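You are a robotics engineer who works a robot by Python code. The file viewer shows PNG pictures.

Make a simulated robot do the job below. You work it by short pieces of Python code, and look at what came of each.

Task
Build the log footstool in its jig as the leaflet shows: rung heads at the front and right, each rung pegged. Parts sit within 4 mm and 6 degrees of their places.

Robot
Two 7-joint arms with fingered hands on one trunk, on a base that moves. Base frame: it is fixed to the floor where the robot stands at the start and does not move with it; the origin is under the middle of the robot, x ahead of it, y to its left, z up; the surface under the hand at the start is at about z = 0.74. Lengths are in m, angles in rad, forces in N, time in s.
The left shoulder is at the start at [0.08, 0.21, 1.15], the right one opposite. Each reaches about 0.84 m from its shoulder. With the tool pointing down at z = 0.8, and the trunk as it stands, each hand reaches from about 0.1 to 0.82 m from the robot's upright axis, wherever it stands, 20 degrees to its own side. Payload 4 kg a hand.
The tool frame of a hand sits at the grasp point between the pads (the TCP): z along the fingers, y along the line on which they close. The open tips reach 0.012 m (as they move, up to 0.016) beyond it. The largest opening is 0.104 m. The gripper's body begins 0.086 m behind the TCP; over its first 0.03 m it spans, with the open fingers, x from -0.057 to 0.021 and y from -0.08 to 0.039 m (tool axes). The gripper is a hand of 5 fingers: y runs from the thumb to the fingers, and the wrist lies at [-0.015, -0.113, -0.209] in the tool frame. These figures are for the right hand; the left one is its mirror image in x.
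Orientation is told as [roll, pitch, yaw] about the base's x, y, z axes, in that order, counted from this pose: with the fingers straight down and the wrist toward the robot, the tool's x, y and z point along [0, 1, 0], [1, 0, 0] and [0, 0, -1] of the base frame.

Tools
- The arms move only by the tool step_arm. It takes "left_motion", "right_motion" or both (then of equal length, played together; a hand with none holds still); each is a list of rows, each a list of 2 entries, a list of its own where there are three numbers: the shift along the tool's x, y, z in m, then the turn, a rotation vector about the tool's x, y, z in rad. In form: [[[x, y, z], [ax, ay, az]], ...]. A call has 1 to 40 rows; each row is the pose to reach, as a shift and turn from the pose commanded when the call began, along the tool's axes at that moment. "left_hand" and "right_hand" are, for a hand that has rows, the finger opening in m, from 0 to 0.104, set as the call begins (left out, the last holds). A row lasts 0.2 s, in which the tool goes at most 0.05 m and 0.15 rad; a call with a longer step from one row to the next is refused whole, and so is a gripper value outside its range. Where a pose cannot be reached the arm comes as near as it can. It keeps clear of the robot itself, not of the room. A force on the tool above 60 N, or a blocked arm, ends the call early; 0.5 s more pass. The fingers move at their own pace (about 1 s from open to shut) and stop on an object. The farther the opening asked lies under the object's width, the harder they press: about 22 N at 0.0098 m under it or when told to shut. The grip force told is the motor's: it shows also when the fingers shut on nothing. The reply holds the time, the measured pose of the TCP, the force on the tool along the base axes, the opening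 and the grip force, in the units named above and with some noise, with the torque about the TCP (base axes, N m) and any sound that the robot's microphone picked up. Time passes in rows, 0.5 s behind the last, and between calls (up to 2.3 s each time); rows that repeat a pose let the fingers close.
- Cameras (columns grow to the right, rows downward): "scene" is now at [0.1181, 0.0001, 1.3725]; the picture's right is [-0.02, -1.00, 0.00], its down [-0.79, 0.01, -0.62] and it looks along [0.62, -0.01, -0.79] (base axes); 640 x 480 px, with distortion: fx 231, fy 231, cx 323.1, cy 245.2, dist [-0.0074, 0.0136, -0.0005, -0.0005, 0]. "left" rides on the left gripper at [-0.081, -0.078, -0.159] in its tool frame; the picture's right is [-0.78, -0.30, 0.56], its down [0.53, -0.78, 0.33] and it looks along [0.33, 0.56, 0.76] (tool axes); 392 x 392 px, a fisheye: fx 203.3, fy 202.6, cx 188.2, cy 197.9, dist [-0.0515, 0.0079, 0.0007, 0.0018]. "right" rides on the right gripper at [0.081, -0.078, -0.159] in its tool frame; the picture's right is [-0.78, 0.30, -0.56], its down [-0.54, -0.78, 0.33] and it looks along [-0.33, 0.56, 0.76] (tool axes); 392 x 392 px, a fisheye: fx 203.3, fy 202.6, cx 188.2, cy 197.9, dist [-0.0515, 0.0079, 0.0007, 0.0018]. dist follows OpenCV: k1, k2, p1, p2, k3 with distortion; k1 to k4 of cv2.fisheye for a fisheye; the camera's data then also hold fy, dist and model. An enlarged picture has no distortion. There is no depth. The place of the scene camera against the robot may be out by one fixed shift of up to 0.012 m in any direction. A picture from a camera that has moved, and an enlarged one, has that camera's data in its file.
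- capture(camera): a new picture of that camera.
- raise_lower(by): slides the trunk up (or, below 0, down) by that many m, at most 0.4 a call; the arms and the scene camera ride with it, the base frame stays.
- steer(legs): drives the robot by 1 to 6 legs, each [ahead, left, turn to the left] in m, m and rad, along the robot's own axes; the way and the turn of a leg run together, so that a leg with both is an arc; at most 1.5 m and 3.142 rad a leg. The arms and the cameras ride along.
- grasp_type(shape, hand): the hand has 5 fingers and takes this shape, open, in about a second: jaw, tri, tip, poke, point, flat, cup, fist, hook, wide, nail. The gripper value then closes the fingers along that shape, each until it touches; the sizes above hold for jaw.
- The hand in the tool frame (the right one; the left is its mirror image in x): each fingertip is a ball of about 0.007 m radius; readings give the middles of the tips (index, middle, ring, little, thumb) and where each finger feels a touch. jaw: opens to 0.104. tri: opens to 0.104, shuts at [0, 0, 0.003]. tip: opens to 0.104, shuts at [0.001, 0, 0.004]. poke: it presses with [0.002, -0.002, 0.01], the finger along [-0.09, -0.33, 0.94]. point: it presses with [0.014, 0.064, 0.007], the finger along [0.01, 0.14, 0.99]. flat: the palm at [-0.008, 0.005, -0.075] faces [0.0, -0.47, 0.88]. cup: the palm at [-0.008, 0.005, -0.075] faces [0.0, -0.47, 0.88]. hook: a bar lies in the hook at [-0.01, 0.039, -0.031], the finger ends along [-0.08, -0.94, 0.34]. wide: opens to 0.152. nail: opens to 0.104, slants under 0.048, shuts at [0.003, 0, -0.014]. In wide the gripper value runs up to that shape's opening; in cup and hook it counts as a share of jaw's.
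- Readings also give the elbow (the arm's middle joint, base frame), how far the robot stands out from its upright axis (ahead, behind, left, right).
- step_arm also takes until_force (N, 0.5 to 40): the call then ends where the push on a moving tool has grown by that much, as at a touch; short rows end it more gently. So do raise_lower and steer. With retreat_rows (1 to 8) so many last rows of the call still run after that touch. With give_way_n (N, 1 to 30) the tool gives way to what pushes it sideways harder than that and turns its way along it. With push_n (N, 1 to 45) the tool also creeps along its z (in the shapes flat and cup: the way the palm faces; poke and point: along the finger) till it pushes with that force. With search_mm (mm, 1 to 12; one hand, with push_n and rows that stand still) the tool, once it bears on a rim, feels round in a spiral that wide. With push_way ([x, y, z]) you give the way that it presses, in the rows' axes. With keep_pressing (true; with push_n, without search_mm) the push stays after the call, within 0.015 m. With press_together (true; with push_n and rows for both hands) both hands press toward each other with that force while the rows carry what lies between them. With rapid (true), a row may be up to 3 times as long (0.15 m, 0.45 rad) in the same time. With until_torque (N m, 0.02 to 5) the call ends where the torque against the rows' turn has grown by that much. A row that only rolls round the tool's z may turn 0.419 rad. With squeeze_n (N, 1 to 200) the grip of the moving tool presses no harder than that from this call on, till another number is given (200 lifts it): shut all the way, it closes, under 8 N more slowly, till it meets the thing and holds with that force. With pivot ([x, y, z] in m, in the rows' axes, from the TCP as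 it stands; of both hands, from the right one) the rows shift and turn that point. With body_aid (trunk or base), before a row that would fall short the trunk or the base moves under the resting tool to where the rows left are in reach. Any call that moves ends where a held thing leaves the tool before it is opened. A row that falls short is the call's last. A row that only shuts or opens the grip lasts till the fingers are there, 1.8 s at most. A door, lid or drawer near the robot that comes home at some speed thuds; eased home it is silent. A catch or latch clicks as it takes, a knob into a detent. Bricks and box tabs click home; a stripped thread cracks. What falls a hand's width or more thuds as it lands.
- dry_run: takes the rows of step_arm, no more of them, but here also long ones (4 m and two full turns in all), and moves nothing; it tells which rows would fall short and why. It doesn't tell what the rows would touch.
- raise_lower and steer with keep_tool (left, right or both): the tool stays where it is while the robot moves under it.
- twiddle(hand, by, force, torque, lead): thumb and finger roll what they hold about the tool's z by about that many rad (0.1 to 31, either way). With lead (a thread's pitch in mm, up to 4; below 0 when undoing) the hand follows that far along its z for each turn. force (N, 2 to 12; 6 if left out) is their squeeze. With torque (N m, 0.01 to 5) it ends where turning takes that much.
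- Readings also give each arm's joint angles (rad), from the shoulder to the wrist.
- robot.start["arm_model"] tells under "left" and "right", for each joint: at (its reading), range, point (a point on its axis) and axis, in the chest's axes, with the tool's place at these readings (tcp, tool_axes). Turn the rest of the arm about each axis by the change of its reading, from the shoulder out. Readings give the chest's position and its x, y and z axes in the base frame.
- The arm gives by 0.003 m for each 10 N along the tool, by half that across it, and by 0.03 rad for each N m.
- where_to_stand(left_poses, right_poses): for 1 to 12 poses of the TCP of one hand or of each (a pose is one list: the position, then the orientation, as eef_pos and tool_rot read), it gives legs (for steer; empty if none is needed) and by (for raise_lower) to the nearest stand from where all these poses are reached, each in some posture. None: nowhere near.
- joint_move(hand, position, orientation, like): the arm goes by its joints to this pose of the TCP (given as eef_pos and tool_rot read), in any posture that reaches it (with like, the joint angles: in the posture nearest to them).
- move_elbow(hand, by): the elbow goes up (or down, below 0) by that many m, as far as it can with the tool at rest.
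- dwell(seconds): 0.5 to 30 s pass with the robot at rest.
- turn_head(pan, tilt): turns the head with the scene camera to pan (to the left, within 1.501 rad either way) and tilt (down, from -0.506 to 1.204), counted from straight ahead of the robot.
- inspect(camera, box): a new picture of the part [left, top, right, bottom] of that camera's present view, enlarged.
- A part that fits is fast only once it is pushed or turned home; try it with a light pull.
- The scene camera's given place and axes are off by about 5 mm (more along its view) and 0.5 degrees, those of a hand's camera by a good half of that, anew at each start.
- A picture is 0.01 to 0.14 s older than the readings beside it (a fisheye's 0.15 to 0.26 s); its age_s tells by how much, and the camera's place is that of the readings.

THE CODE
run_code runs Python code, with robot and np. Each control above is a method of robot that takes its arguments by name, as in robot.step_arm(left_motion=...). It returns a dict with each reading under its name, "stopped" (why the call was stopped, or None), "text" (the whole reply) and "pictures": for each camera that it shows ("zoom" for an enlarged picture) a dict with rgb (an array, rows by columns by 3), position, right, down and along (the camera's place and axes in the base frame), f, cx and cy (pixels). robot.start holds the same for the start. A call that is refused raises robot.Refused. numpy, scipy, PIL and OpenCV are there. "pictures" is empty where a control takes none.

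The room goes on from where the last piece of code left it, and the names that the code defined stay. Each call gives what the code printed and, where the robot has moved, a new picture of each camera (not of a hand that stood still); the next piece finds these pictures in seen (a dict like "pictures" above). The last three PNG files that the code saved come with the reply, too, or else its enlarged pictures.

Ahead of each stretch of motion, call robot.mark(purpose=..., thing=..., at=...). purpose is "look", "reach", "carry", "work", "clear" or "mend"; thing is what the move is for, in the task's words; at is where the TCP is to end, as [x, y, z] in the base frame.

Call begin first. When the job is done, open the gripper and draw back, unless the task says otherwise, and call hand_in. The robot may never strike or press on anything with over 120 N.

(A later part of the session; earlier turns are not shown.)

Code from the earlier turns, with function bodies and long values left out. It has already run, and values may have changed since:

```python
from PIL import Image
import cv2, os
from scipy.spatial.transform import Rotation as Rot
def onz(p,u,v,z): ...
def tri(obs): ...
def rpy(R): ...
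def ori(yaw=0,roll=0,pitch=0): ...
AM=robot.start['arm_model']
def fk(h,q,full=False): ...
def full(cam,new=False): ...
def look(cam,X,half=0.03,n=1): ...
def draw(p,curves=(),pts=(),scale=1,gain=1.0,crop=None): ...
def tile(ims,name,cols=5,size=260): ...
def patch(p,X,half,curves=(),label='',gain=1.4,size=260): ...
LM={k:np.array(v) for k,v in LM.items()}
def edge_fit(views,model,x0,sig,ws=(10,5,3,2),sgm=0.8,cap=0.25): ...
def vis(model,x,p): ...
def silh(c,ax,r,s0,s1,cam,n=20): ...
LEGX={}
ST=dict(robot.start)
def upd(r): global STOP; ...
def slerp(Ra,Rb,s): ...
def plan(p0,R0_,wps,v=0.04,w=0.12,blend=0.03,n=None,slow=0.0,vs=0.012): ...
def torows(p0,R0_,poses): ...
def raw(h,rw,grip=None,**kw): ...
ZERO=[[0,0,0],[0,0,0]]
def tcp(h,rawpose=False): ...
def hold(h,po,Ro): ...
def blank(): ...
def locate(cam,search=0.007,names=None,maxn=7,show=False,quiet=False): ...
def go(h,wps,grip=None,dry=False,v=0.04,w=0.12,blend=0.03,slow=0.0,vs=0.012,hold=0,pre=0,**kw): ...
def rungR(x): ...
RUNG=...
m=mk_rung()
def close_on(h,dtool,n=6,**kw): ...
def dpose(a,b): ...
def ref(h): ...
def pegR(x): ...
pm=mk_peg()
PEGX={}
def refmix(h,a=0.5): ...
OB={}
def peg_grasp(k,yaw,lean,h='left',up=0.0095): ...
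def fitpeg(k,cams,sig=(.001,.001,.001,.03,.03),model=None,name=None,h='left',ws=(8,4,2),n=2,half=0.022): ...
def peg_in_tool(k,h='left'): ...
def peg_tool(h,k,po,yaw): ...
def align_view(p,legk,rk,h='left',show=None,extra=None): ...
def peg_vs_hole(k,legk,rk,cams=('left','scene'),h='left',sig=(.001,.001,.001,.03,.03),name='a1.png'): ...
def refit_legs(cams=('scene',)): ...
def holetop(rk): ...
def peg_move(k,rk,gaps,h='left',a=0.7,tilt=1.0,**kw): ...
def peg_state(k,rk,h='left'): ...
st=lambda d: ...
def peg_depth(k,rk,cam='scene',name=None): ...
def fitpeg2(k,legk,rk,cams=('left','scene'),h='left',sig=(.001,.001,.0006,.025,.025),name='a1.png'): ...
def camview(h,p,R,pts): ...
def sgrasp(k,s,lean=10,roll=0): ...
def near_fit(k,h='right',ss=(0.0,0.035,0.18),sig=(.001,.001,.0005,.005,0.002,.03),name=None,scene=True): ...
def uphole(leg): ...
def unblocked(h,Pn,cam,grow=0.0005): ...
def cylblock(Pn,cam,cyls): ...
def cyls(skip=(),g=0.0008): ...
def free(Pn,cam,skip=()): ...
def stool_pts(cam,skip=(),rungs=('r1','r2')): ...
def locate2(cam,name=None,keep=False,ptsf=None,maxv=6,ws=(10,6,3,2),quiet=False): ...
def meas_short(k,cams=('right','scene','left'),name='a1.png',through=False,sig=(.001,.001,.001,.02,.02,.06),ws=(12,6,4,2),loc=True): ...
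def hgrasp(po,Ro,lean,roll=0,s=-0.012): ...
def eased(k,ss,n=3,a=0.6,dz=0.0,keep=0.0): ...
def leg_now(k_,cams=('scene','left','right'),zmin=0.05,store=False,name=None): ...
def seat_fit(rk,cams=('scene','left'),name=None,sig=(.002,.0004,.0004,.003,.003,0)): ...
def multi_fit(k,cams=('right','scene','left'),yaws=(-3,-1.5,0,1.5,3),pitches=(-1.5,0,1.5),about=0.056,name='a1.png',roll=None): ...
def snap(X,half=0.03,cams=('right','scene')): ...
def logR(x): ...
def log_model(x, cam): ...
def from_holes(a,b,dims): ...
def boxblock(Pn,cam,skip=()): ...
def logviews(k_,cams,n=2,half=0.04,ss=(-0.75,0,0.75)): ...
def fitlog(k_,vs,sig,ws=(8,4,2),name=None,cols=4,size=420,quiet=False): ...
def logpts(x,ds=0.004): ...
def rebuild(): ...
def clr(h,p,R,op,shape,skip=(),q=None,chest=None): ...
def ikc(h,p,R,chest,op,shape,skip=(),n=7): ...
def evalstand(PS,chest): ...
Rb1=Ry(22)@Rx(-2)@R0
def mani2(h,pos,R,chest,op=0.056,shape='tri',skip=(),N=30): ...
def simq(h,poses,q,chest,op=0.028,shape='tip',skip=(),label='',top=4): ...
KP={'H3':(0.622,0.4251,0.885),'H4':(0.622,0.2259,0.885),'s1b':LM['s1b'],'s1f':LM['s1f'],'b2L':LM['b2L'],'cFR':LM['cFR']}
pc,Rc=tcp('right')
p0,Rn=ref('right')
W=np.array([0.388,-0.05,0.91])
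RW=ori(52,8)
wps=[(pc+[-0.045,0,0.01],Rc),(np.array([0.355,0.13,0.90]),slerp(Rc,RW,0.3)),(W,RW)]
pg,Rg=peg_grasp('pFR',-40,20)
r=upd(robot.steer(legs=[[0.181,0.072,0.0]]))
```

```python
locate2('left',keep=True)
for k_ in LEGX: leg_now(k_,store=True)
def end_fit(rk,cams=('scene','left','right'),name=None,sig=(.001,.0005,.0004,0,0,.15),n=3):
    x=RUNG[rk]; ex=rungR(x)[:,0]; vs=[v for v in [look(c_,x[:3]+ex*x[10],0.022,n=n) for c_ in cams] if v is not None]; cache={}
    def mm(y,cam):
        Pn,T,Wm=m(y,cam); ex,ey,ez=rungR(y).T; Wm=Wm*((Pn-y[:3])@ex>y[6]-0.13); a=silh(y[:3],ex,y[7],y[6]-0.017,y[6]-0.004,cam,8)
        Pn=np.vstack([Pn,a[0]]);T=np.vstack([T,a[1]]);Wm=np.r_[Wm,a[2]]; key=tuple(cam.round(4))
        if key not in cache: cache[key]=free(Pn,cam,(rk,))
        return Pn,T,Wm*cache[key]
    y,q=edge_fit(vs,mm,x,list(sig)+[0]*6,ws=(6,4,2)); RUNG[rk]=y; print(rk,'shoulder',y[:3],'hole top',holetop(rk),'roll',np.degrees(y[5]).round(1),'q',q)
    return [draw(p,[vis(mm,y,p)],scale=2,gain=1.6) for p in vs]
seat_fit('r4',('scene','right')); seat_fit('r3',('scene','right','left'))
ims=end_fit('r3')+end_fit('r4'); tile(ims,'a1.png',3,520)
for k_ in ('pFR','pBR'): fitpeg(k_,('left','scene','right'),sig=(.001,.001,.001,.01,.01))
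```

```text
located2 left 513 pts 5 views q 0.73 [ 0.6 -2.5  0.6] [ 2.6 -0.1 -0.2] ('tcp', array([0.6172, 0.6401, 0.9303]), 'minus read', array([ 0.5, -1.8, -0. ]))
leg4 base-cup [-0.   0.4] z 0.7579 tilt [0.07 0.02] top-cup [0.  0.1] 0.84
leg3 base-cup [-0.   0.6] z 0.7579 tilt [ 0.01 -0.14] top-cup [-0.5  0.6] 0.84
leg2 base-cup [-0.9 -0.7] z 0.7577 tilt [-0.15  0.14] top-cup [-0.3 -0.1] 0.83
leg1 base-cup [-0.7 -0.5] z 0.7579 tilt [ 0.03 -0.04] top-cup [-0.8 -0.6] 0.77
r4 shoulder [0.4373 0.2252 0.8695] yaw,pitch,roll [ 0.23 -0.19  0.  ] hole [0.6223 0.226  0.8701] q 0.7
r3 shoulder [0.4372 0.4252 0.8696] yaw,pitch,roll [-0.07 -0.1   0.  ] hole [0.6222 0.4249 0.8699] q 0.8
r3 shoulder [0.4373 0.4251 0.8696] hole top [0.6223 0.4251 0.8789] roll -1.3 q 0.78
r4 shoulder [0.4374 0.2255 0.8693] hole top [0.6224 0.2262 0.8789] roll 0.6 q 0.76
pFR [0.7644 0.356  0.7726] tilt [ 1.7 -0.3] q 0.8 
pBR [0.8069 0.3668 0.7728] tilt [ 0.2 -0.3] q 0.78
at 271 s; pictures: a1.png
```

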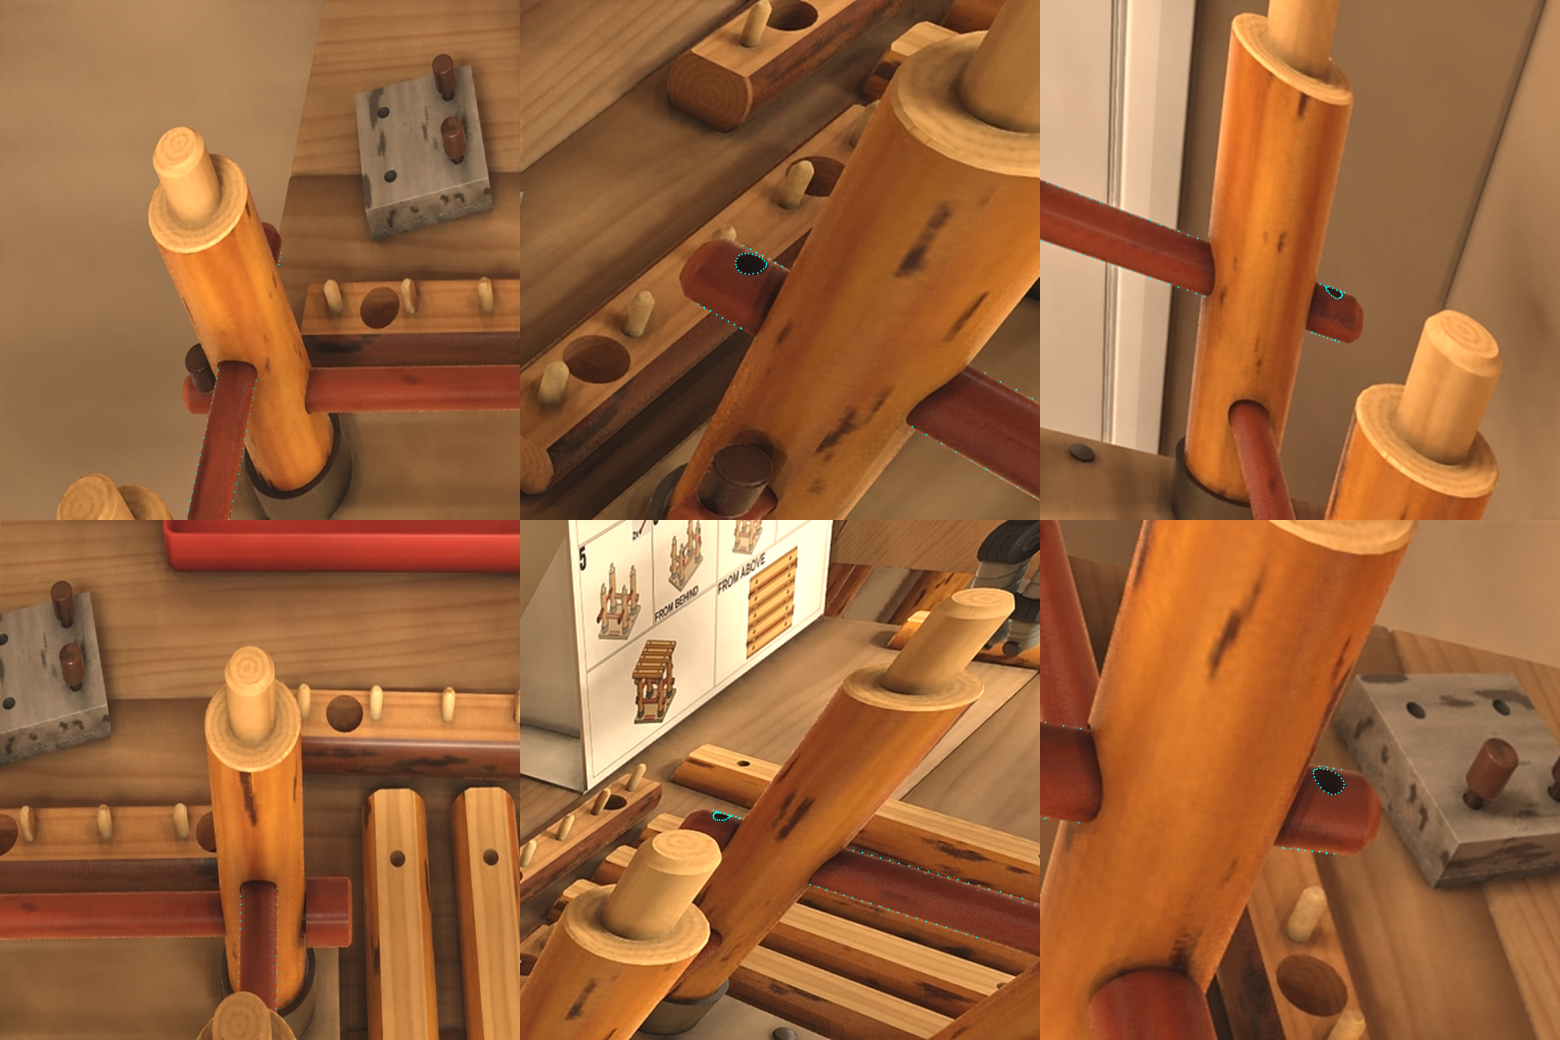

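```python
k='pFR'; rebuild(); pg,Rg=peg_grasp(k,-40,20); p0,Rn=ref('left')
wps=[(pg-Rg[:,2]*0.075+[0,0.01,0],Rg),(pg-Rg[:,2]*0.02,Rg)]
simq('left',plan(p0,Rn,wps+[(pg,Rg)]),ST['left_joint angles'],ST['chest position'],skip=(k,'block','table'))
go('left',wps,dry=True)
go('left',wps,hold=2,slow=0.02)
locate('left'); locate('scene',quiet=True); locate('right',quiet=True)
fitpeg(k,('left',),sig=(.001,.001,.0002,0,0),name='a1.png'); d=peg_in_tool(k)
```

```text
13 rows err 0.0002 margin 0.56 q [ 0.47  1.16 -1.32  0.61  1.83 -1.05 -0.71] el [0.44 0.55 1.03] [(15, 'pBR', 'curl2', 12), (37, 'leg1', 'forearm', 12), (55, 'b1', 'thumbtip', 12), (59, 'tray', 'finger0', 12)]
12 rows; every row is in reach
t 274.8 stopped: None
left tcp [0.7713 0.3631 0.8034] [-20.2   0.1 -40. ] read [0.7714, 0.3633, 0.8039] F [-0.9, -0.4, -0.5] M [-0.01, 0.02, -0.01] w 0.0276 gf 0.0 
   q [0.468, 1.194, -1.295, 0.611, 1.82, -1.087, -0.689] el [0.4443, 0.5537, 1.0367] chest [0.1304, 0.2012, 1.1498]
  > left joints allow a turn about the tool's z of: [0.349, -2.094]
  located left ['b1L', 'b1R', 'cBR', 's1b', 's2b', 's3b', 's4b'] [-2.1 -3.2  1. ] [-1.5 -2.  -1.3] err [0.09 0.06 1.21 0.1  0.04 0.06 0.06]
    tcp [0.7695 0.3595 0.8046] minus given [-1.8 -3.6  1.2] minus read [-1.9 -3.8  0.7] rot-read [-1.8 -1.8 -0.1]
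pFR [0.7643 0.356  0.7727] tilt [ 1.7 -0.3] q 0.72 
pinch point off (tool) mm [ 1.9 -0.9 19.9]
at 275 s; pictures: scene, left, a1.png
```

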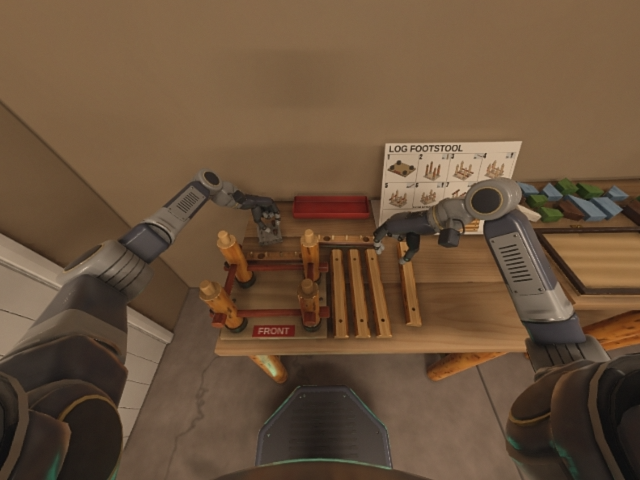

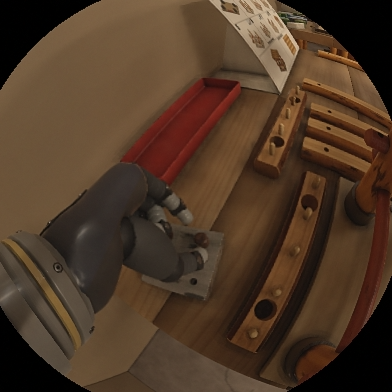

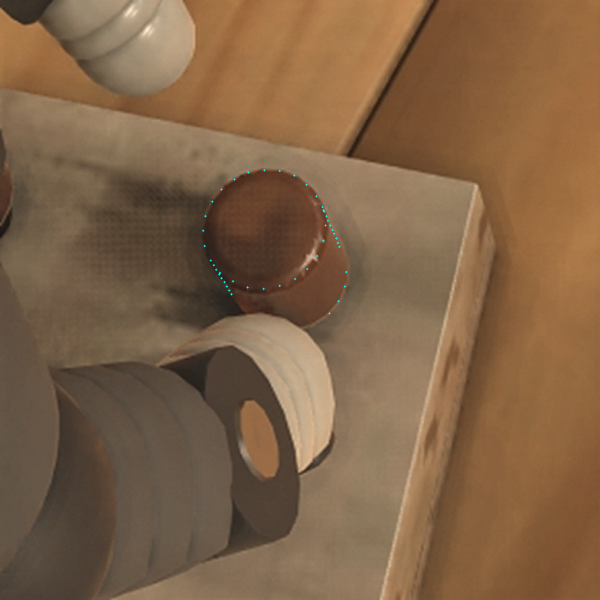

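```python
def peg_down(k):
    d=peg_in_tool(k); pc,Rc=tcp('left'); p0,Rn=refmix('left',0.5); tgt=pc+Rc@d
    raw('left',torows(p0,Rn,[(p0+(tgt-p0)*f,Rn) for f in (0.35,0.75,1,1,1)]))
    locate('left'); fitpeg(k,('left',),sig=(.001,.001,.0002,0,0),name='a1.png'); return peg_in_tool(k)
d=peg_down(k)
if np.abs(d[:2]).max()<0.0016 and abs(d[2])<0.002:
    close_on('left',d*0.7,n=4,squeeze_n=14); locate('left',quiet=True)
    fitpeg(k,('left',),sig=(.001,.001,.0002,0.015,0.015),name='a1.png'); d=peg_in_tool(k)
```

```text
pinch point off (tool) mm [ 1.9 -0.9 19.9]
t 275.9 stopped: None
left tcp [0.766  0.3602 0.7834] [-20.4   0.1 -40.1] read [0.7663, 0.3603, 0.7842] F [0.5, 0.3, -0.2] M [0.04, 0.01, -0.05] w 0.0276 gf 0.1 
   q [0.466, 1.157, -1.29, 0.606, 1.808, -1.063, -0.712] el [0.4413, 0.551, 1.0287] chest [0.1303, 0.2012, 1.1498]
  > left joints allow a turn about the tool's z of: [0.349, -2.094]
  located left ['b1L', 'cBR', 's1b', 's2b', 's3b'] [-2.2 -1.2  0.6] [-7.2 -7.4 -0.1] err [0.14 0.48 0.44 0.14 0.14]
    tcp [0.7651 0.3577 0.7847] minus given [-0.9 -2.5  1.4] minus read [-1.2 -2.6  0.5] rot-read [-9.2 -5.5  0.3]
pFR [0.7645 0.3558 0.77  ] tilt [ 1.7 -0.3] q 0.64 
pinch point off (tool) mm [-0.1  1.6  2.3]
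at 276 s; pictures: scene, left, a1.png
```

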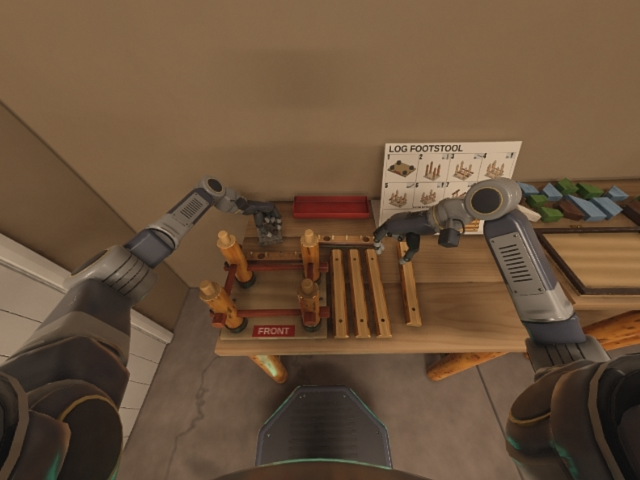

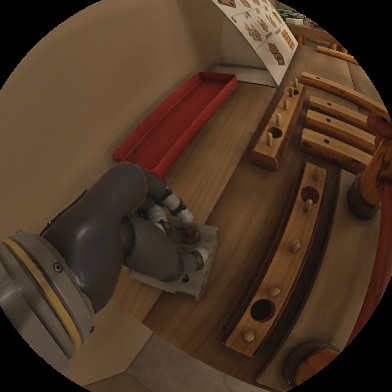

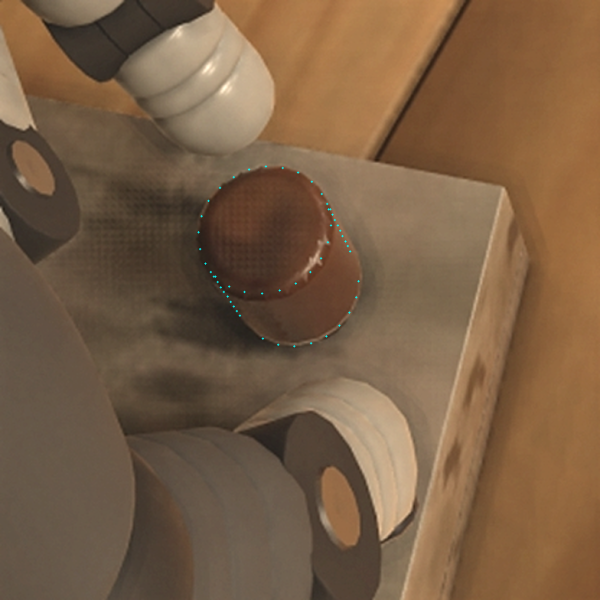

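```python
locate('left',names=['b1L','b1R','s1b','s2b','s3b','s4b','b2L','b2R','s5b']); PEGX[k][:3]=[0.7644,0.356,0.7727]
fitpeg(k,('left',),sig=(.001,.001,0,0,0),name='a1.png'); d=peg_in_tool(k)
p=full('left')
```

```text
located left ['b1L', 's1b', 's2b', 's3b'] [-0.5 -2.3  2.5] [-0.8  0.7 -0.3] err [0.01 0.04 0.02 0.02]
    tcp [0.7653 0.3577 0.7858] minus given [-0.6 -2.5  2.5] minus read [-1.  -2.6  1.6] rot-read [-2.8  2.6  0.1]
pFR [0.7641 0.3562 0.7727] tilt [ 1.7 -0.3] q 0.66 
pinch point off (tool) mm [-0.8  0.9  0.9]
at 276 s; pictures: a1.png
```

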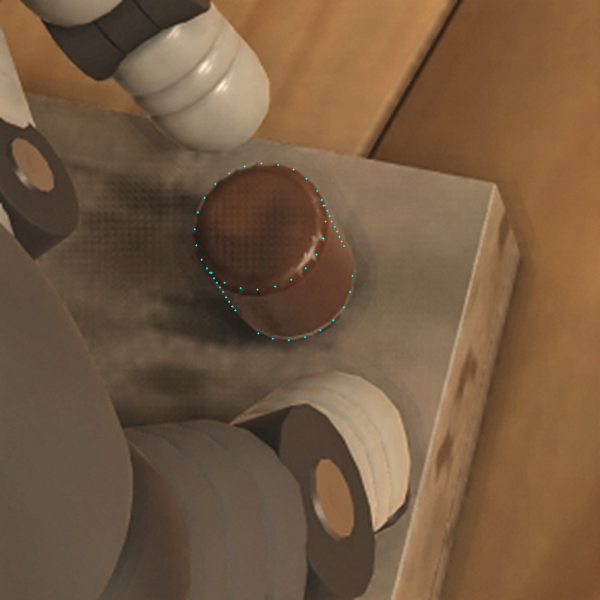

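```python
p=look('left',PEGX[k][:3]-[0,0,0.004],0.022); f_=392/600
print('block corner',onz(p,495*f_,185*f_,0.766),'edges',onz(p,390*f_,595*f_,0.766),onz(p,40*f_,97*f_,0.766))
LMX=[n_ for n_ in LM if n_[0]!='c']
close_on('left',d*0.7,n=4,squeeze_n=14); locate('left',names=LMX)
fitpeg(k,('left',),sig=(.001,.001,0,0.015,0.015),name='a1.png'); d=peg_in_tool(k)
PEGX[k][8]=0.0265; hold('left',PEGX[k][:3],pegR(PEGX[k])); H=holetop('r4')
pt,Rt_=peg_tool('left',k,H+[0.002,0,0.036],-90); pc,Rc=tcp('left'); print(pt,np.degrees(rpy(Rt_)))
wps=[(pc+[0,0,0.065],Rc),(pt+[0.04,0.012,0.01],Rt_),(pt,Rt_)]
simq('left',plan(*ref('left'),wps),ST['left_joint angles'],ST['chest position'],0.01,skip=(k,'block','table')); go('left',wps,dry=True)
```

```text
block corner [0.7509 0.3347 0.766 ] edges [0.7398 0.3792 0.766 ] [0.8071 0.3492 0.766 ]
t 277.2 stopped: None
left tcp [0.7664 0.3593 0.7861] [-20.3   0.1 -40.1] read [0.7661, 0.358, 0.7856] F [-0.1, -0.1, 0.0] M [0.02, 0.02, 0.0] w 0.0093 gf 14.1 
   q [0.463, 1.157, -1.29, 0.606, 1.806, -1.063, -0.71] el [0.4404, 0.5514, 1.0227] chest [0.1305, 0.2012, 1.1498]
  > left_touch: [[-0.0044, 0.0045, 0.0039], -, -, -, [-0.0014, -0.0075, 0.0029]]
  > left joints allow a turn about the tool's z of: [0.349, -2.094]
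  located left ['b1L', 's1b', 's2b', 's3b'] [-0.7 -2.1  0.3] [-1.  -0.1 -0. ] err [0.04 0.12 0.03 0.11]
    tcp [0.7659 0.357  0.7865] minus given [-0.7 -2.3  0.3] minus read [-0.2 -1.   0.9] rot-read [-1.3  1.3  0.8]
pFR [0.7643 0.3551 0.7727] tilt [ 3.6 -0.2] q 0.46 
pinch point off (tool) mm [-1.2  1.1  1.8]
[0.6275 0.2267 0.9286] [-23.2369  -2.107  -89.9483]
 13 rows err 0.0001 margin 0.37 q [ 0.31  1.33 -1.25  0.91  1.97 -1.58 -0.85] el [0.48 0.52 1.07] [(8, 'leg3', 'thumbtip', 12), (19, 'pBR', 'finger0', 0), (40, 'r4', 'thumbtip', 12), (41, 'leg1', 'forearm', 0)]
13 rows; every row is in reach
at 278 s; pictures: scene, left, a1.png
```

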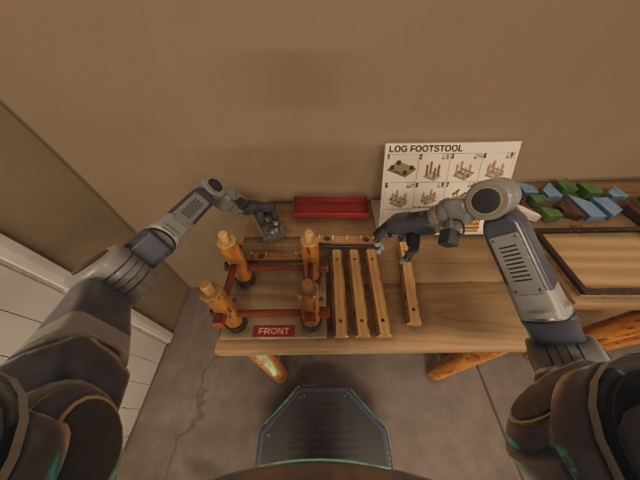

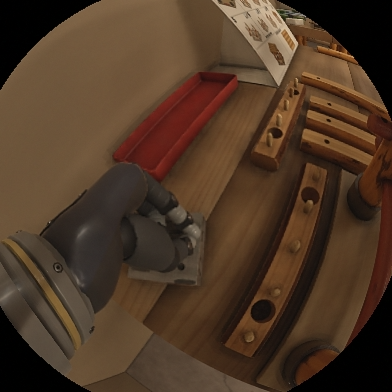

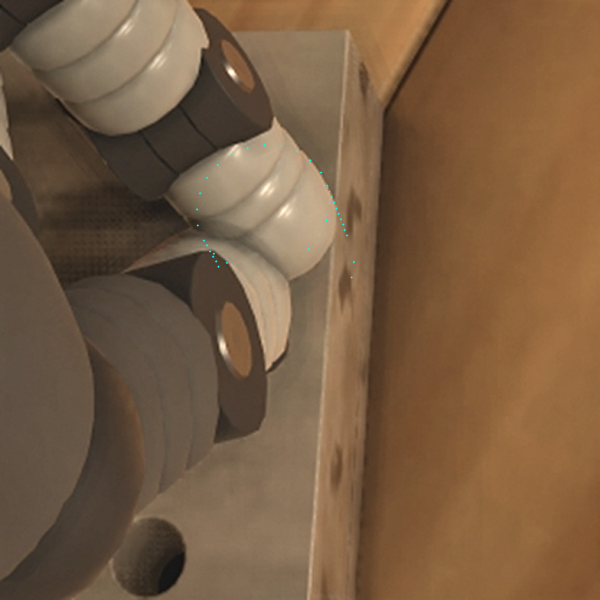

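```python
locate('scene',quiet=True); locate('right',quiet=True)
X=np.array([0.78,0.365,0.775])
ims=[patch(look(c_,X,0.05,n=3),X,0.06,gain=1.8,size=600) for c_ in ('scene','right','left')]
tile(ims,'a1.png',3,600); print(ST['left_fingertips'],ST['left_gripper_width'],ST.get('left_touch'))
r=robot.capture(camera='left'); print({k_:r[k_] for k_ in r if k_.startswith('left')}, r['text'][:300])
```

```text
[[-0.0058, 0.0095, 0.004], [0.009, -0.0046, -0.05], [0.0251, -0.0066, -0.0575], [0.0356, -0.008, -0.0642], [-0.0001, -0.0133, 0.0018]] 0.0093 [[-0.0044, 0.0045, 0.0039], None, None, None, [-0.0014, -0.0075, 0.0029]]
{} taken
at 278 s; pictures: a1.png
```

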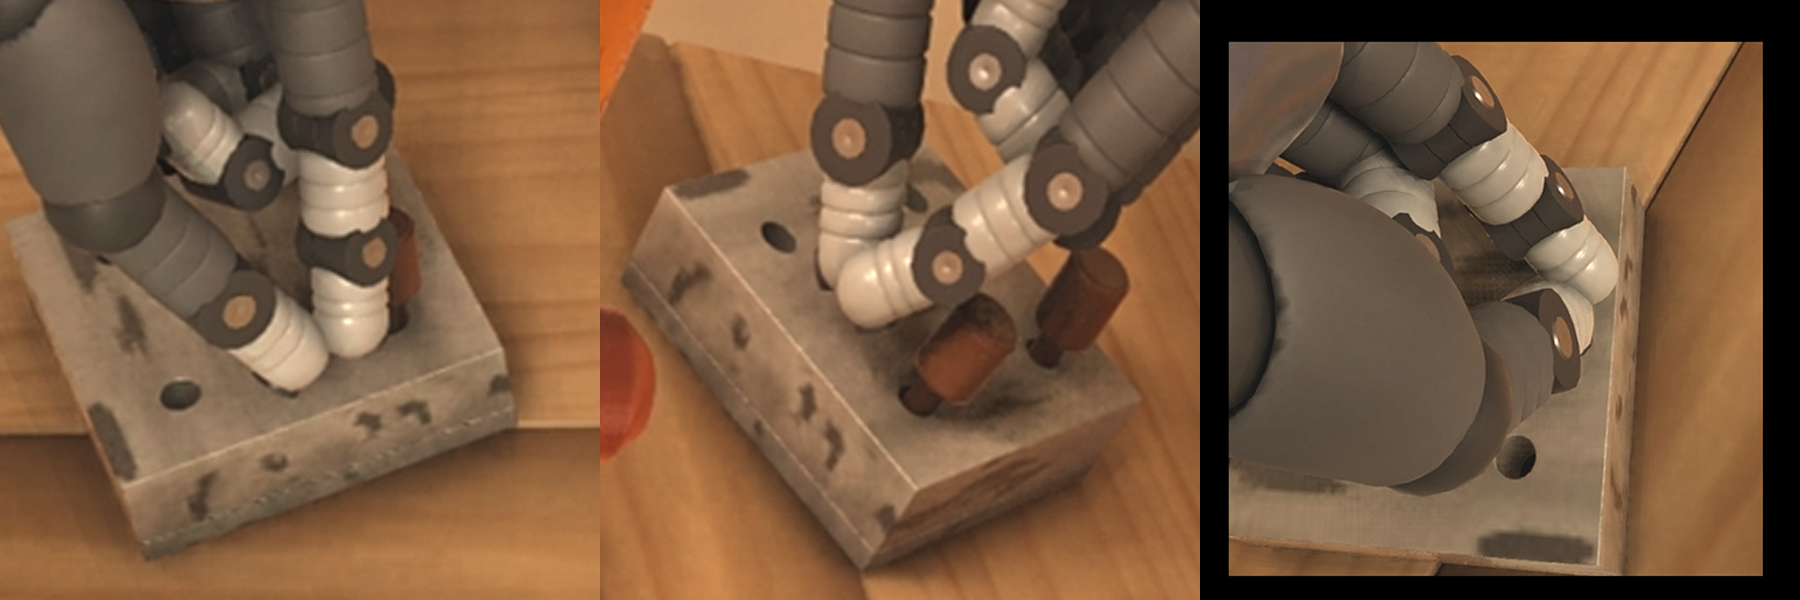

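```python
pc,Rc=tcp('left'); p0,Rn=ref('left')
robot.mark(purpose='mend',thing='third peg, missed by the pinch',at=list(map(float,pc+[0,0,0.028])))
raw('left',torows(p0,Rn,[(p0+np.array([-0.002,-0.001,0.028])*f,Rn) for f in (0.25,0.65,1.0)]))
raw('left',[ZERO]*3,grip=0.028)
locate('left',names=LMX); locate('scene',quiet=True); locate('right',quiet=True)
X=np.array([0.79,0.36,0.775]); vs=[look(c_,X,0.04,n=3) for c_ in ('scene','right','left')]
tile([patch(p,X,0.05,gain=1.8,size=600) for p in vs],'a1.png',3,600)
```

```text
t 278.9 stopped: stopped in row 1 (left hand): the held thing left the tool; the commanded pose is now the measured one
left tcp [0.7667 0.3589 0.785 ] [-20.4   0.  -40. ] read [0.7666, 0.358, 0.7858] F [0.0, 0.6, 0.0] M [-0.03, 0.02, 0.02] w 0.0 gf 13.5 
   q [0.459, 1.159, -1.286, 0.599, 1.805, -1.065, -0.712] el [0.4418, 0.5521, 1.0253] chest [0.1304, 0.2012, 1.1498]
  > left joints allow a turn about the tool's z of: [0.349, -2.094]
  > stopped in row 1 (left hand): the held thing left the tool; the commanded pose is now the measured one
t 280.4 stopped: None
left tcp [0.7667 0.359  0.7849] [-20.4   0.  -40. ] read [0.7666, 0.358, 0.7858] F [-0.1, -0.4, 0.1] M [0.0, -0.01, 0.0] w 0.0275 gf 0.0 
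   q [0.459, 1.159, -1.286, 0.599, 1.805, -1.065, -0.712] el [0.4418, 0.5521, 1.0253] chest [0.1304, 0.2012, 1.1498]
  > left joints allow a turn about the tool's z of: [0.349, -2.094]
  located left ['b1L', 'b1R', 's1b', 's2b', 's3b'] [-0.5 -1.7  1.4] [ 0.8 -0.2 -1.9] err [0.01 0.05 0.06 0.04 0.05]
    tcp [0.7661 0.3572 0.7863] minus given [-0.6 -1.7  1.4] minus read [-0.5 -0.8  0.5] rot-read [-1.8  1.5  0. ]
at 280 s; pictures: scene, left, a1.png
```

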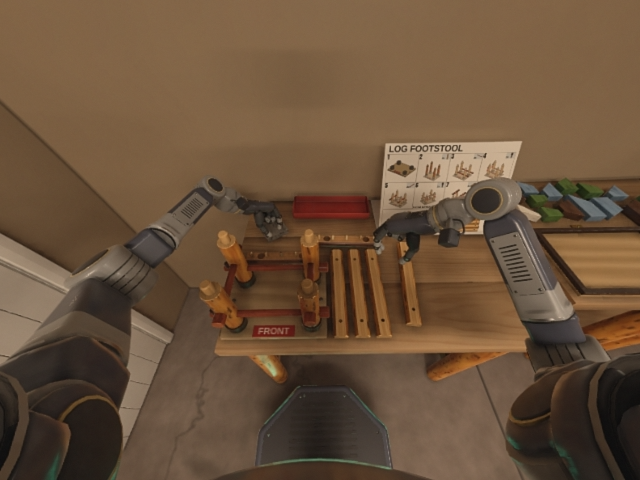

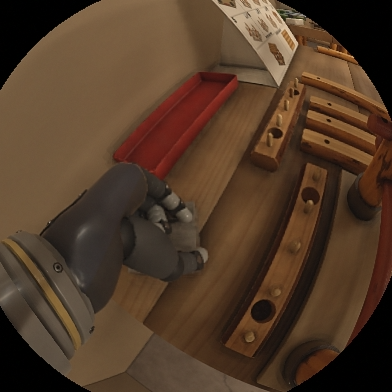

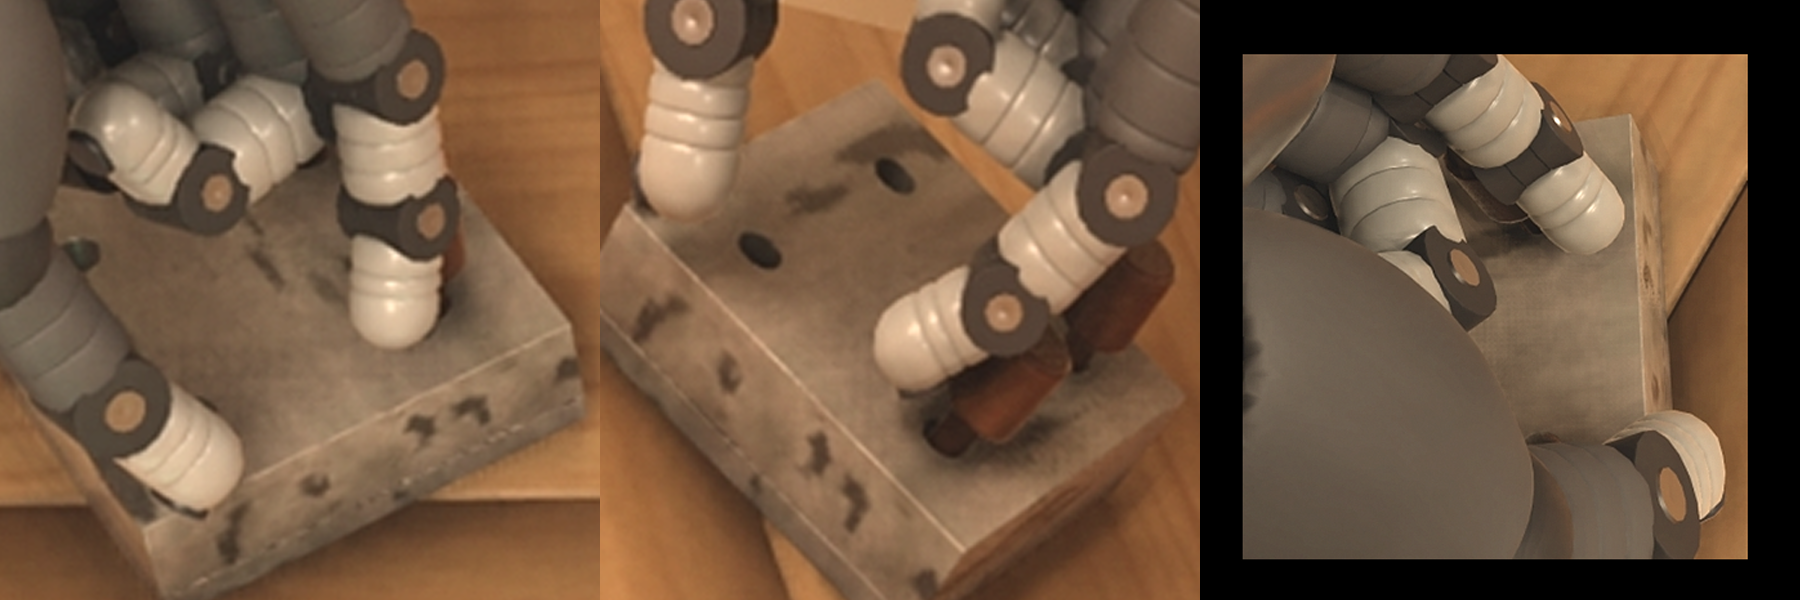

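```python
pc,Rc=tcp('left'); p0,Rn=ref('left')
r=raw('left',torows(p0,Rn,[(p0+np.array(s_),Rn) for s_ in ([-0.002,0.0,0.004],[-0.003,0.0,0.013],[0.002,-0.003,0.025],[0.008,-0.006,0.033],[0.008,-0.006,0.033],[0.008,-0.006,0.033])]))
locate('left',names=LMX); locate('scene',quiet=True); locate('right',quiet=True)
X=np.array([0.80,0.36,0.775]); vs=[look(c_,X,0.045,n=3) for c_ in ('scene','right','left')]
for i,p in enumerate(vs): Image.fromarray(cv2.resize(np.clip(p['rgb']*1.7,0,255).astype(np.uint8),None,fx=2,fy=2,interpolation=cv2.INTER_CUBIC)).save('a%d.png'%(i+1))
```

```text
t 281.9 stopped: None
left tcp [0.7747 0.351  0.8177] [-20.3  -0.  -40. ] read [0.7744, 0.3518, 0.8175] F [0.7, 0.4, -0.7] M [0.01, -0.04, 0.0] w 0.0273 gf 0.1 
   q [0.454, 1.21, -1.271, 0.632, 1.789, -1.098, -0.642] el [0.447, 0.5534, 1.039] chest [0.1304, 0.2012, 1.1498]
  > left joints allow a turn about the tool's z of: [0.349, -1.92]
  located left ['b1L', 'b1R', 'b2L', 's1b', 's2b', 's3b', 's4b'] [-1.4 -1.   1.8] [ 1.1  0.8 -2. ] err [0.04 0.04 0.06 0.01 0.02 0.03 0.02]
    tcp [0.7731 0.3501 0.8194] minus given [-1.6 -0.9  1.7] minus read [-1.3 -1.7  1.9] rot-read [-1.2  1.3 -0.2]
at 282 s; pictures: scene, left, a1.png, a2.png, a3.png
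```

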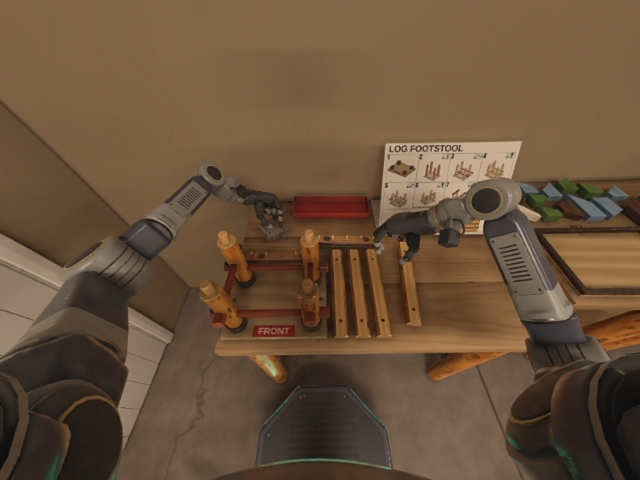

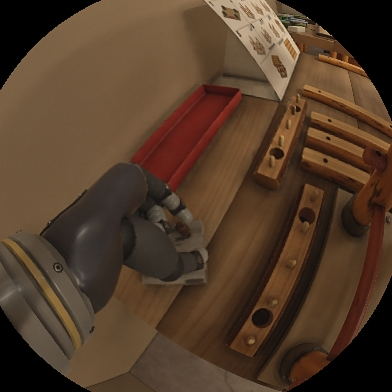

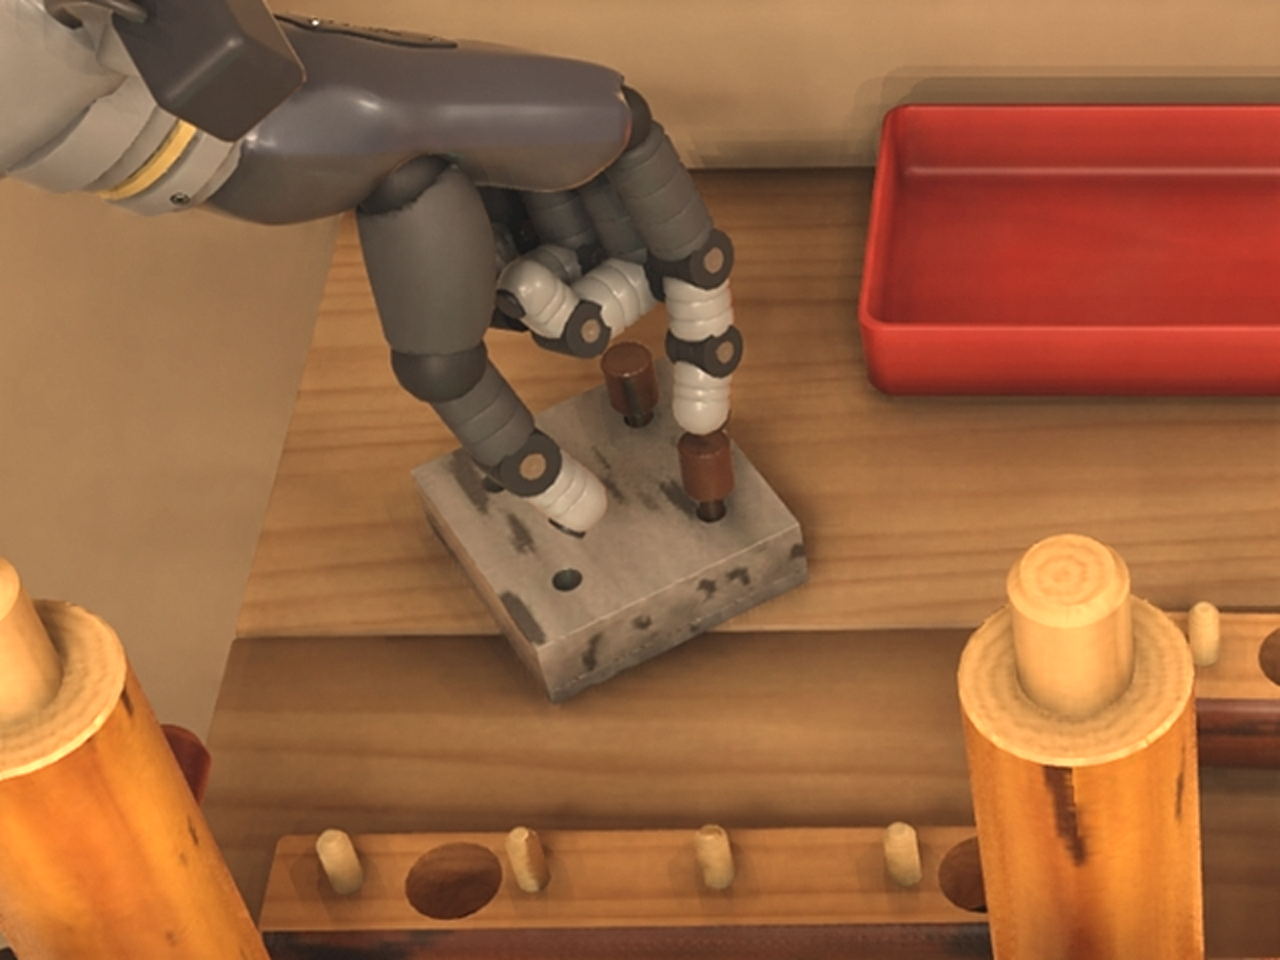

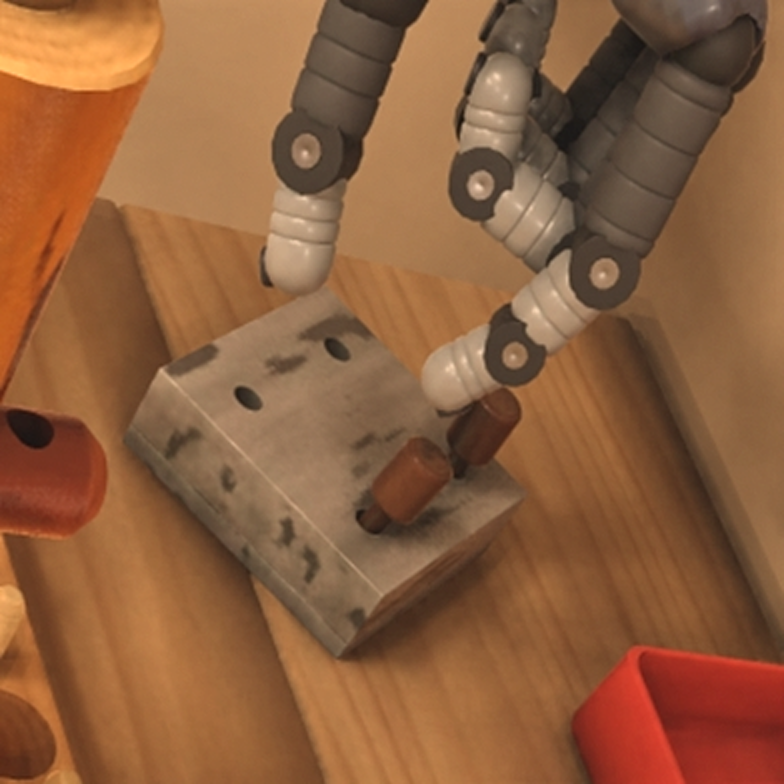

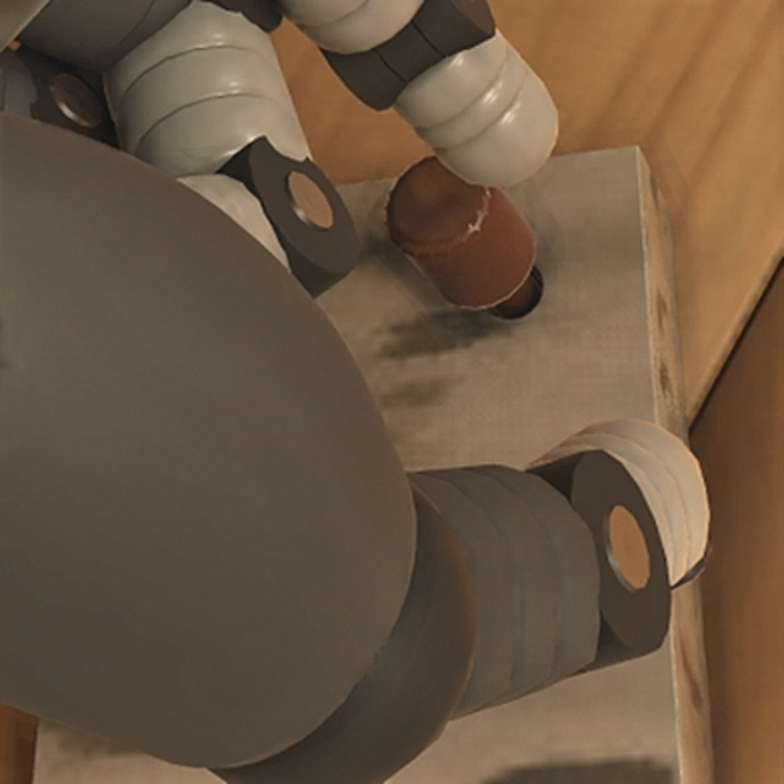

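```python
p=vs[0]; Hs=[onz(p,(u-0.5)/2,(v-0.5)/2,0.7655) for u,v in ((566,578),(492,484),(711,512),(639,417))]; print(np.array(Hs))
print(tri([(vs[0],711/2,512/2),(vs[1],368/2,521/2),(vs[2],518/2,293/2)]))
cB=np.mean(Hs,0); e=Hs[1]+Hs[3]-Hs[0]-Hs[2]; print('centre',cB,'moved',(cB[:2]-[0.7805,0.383]).round(4),'angle',np.degrees(np.arctan2(e[1],e[0])).round(1),'(was 14.2)')
PEGX['pFR'][:5]=np.r_[Hs[2][:2],0.7727,0,0]; PEGX['pBR'][:5]=np.r_[Hs[3][:2],0.7727,0,0]
def fitpeg3(k,cams=('left','scene','right'),sig=(.001,.001,.0005,.04,.04),name=None,model=None,ws=(8,4,2),half=0.022,grow=0.0):
    model=model or pm; x0=PEGX[k]; vs=[v for v in [look(c_,x0[:3]-pegR(x0)[:,2]*0.002,half,n=3) for c_ in cams] if v is not None]; cache={}
    def mm(x,cam):
        Pn,T,Wm=model(x,cam); key=tuple(cam.round(4))
        if key not in cache: cache[key]=unblocked('left',Pn,cam,grow)*unblocked('right',Pn,cam,0.001)*cylblock(Pn,cam,cyls((k,)))
        return Pn,T,Wm*cache[key]
    x,q=edge_fit(vs,mm,x0,list(sig)+[0]*(9-len(sig)),ws=ws); PEGX[k]=x; print(k,x[:3],'tilt',np.degrees(x[3:5]).round(1),'q',q)
    if name: tile([patch(p,x[:3],0.025,[vis(mm,x,p)],gain=1.8,size=560) for p in vs],name,len(vs),560)
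    return x
for i in range(2): fitpeg3('pFR',name='a1.png'); fitpeg3('pBR',name='a2.png')
```

```text
[[0.7737 0.3778 0.7655]
 [0.8088 0.4029 0.7655]
 [0.7972 0.3409 0.7655]
 [0.834  0.365  0.7655]]
(array([0.7979, 0.341 , 0.7633]), [0.0008, 0.0006, 0.0003])
centre [0.8034 0.3716 0.7655] moved [ 0.0229 -0.0114] angle 34.4 (was 14.2)
pFR [0.8002 0.3408 0.7704] tilt [1.7 7.8] q 0.68
pBR [0.8356 0.3657 0.7704] tilt [ 1.  -0.8] q 0.62
pFR [0.8005 0.3407 0.7718] tilt [1.2 7.3] q 0.68
pBR [0.8355 0.3658 0.7702] tilt [ 1.8 -1.1] q 0.6
at 282 s; pictures: a1.png, a2.png
```

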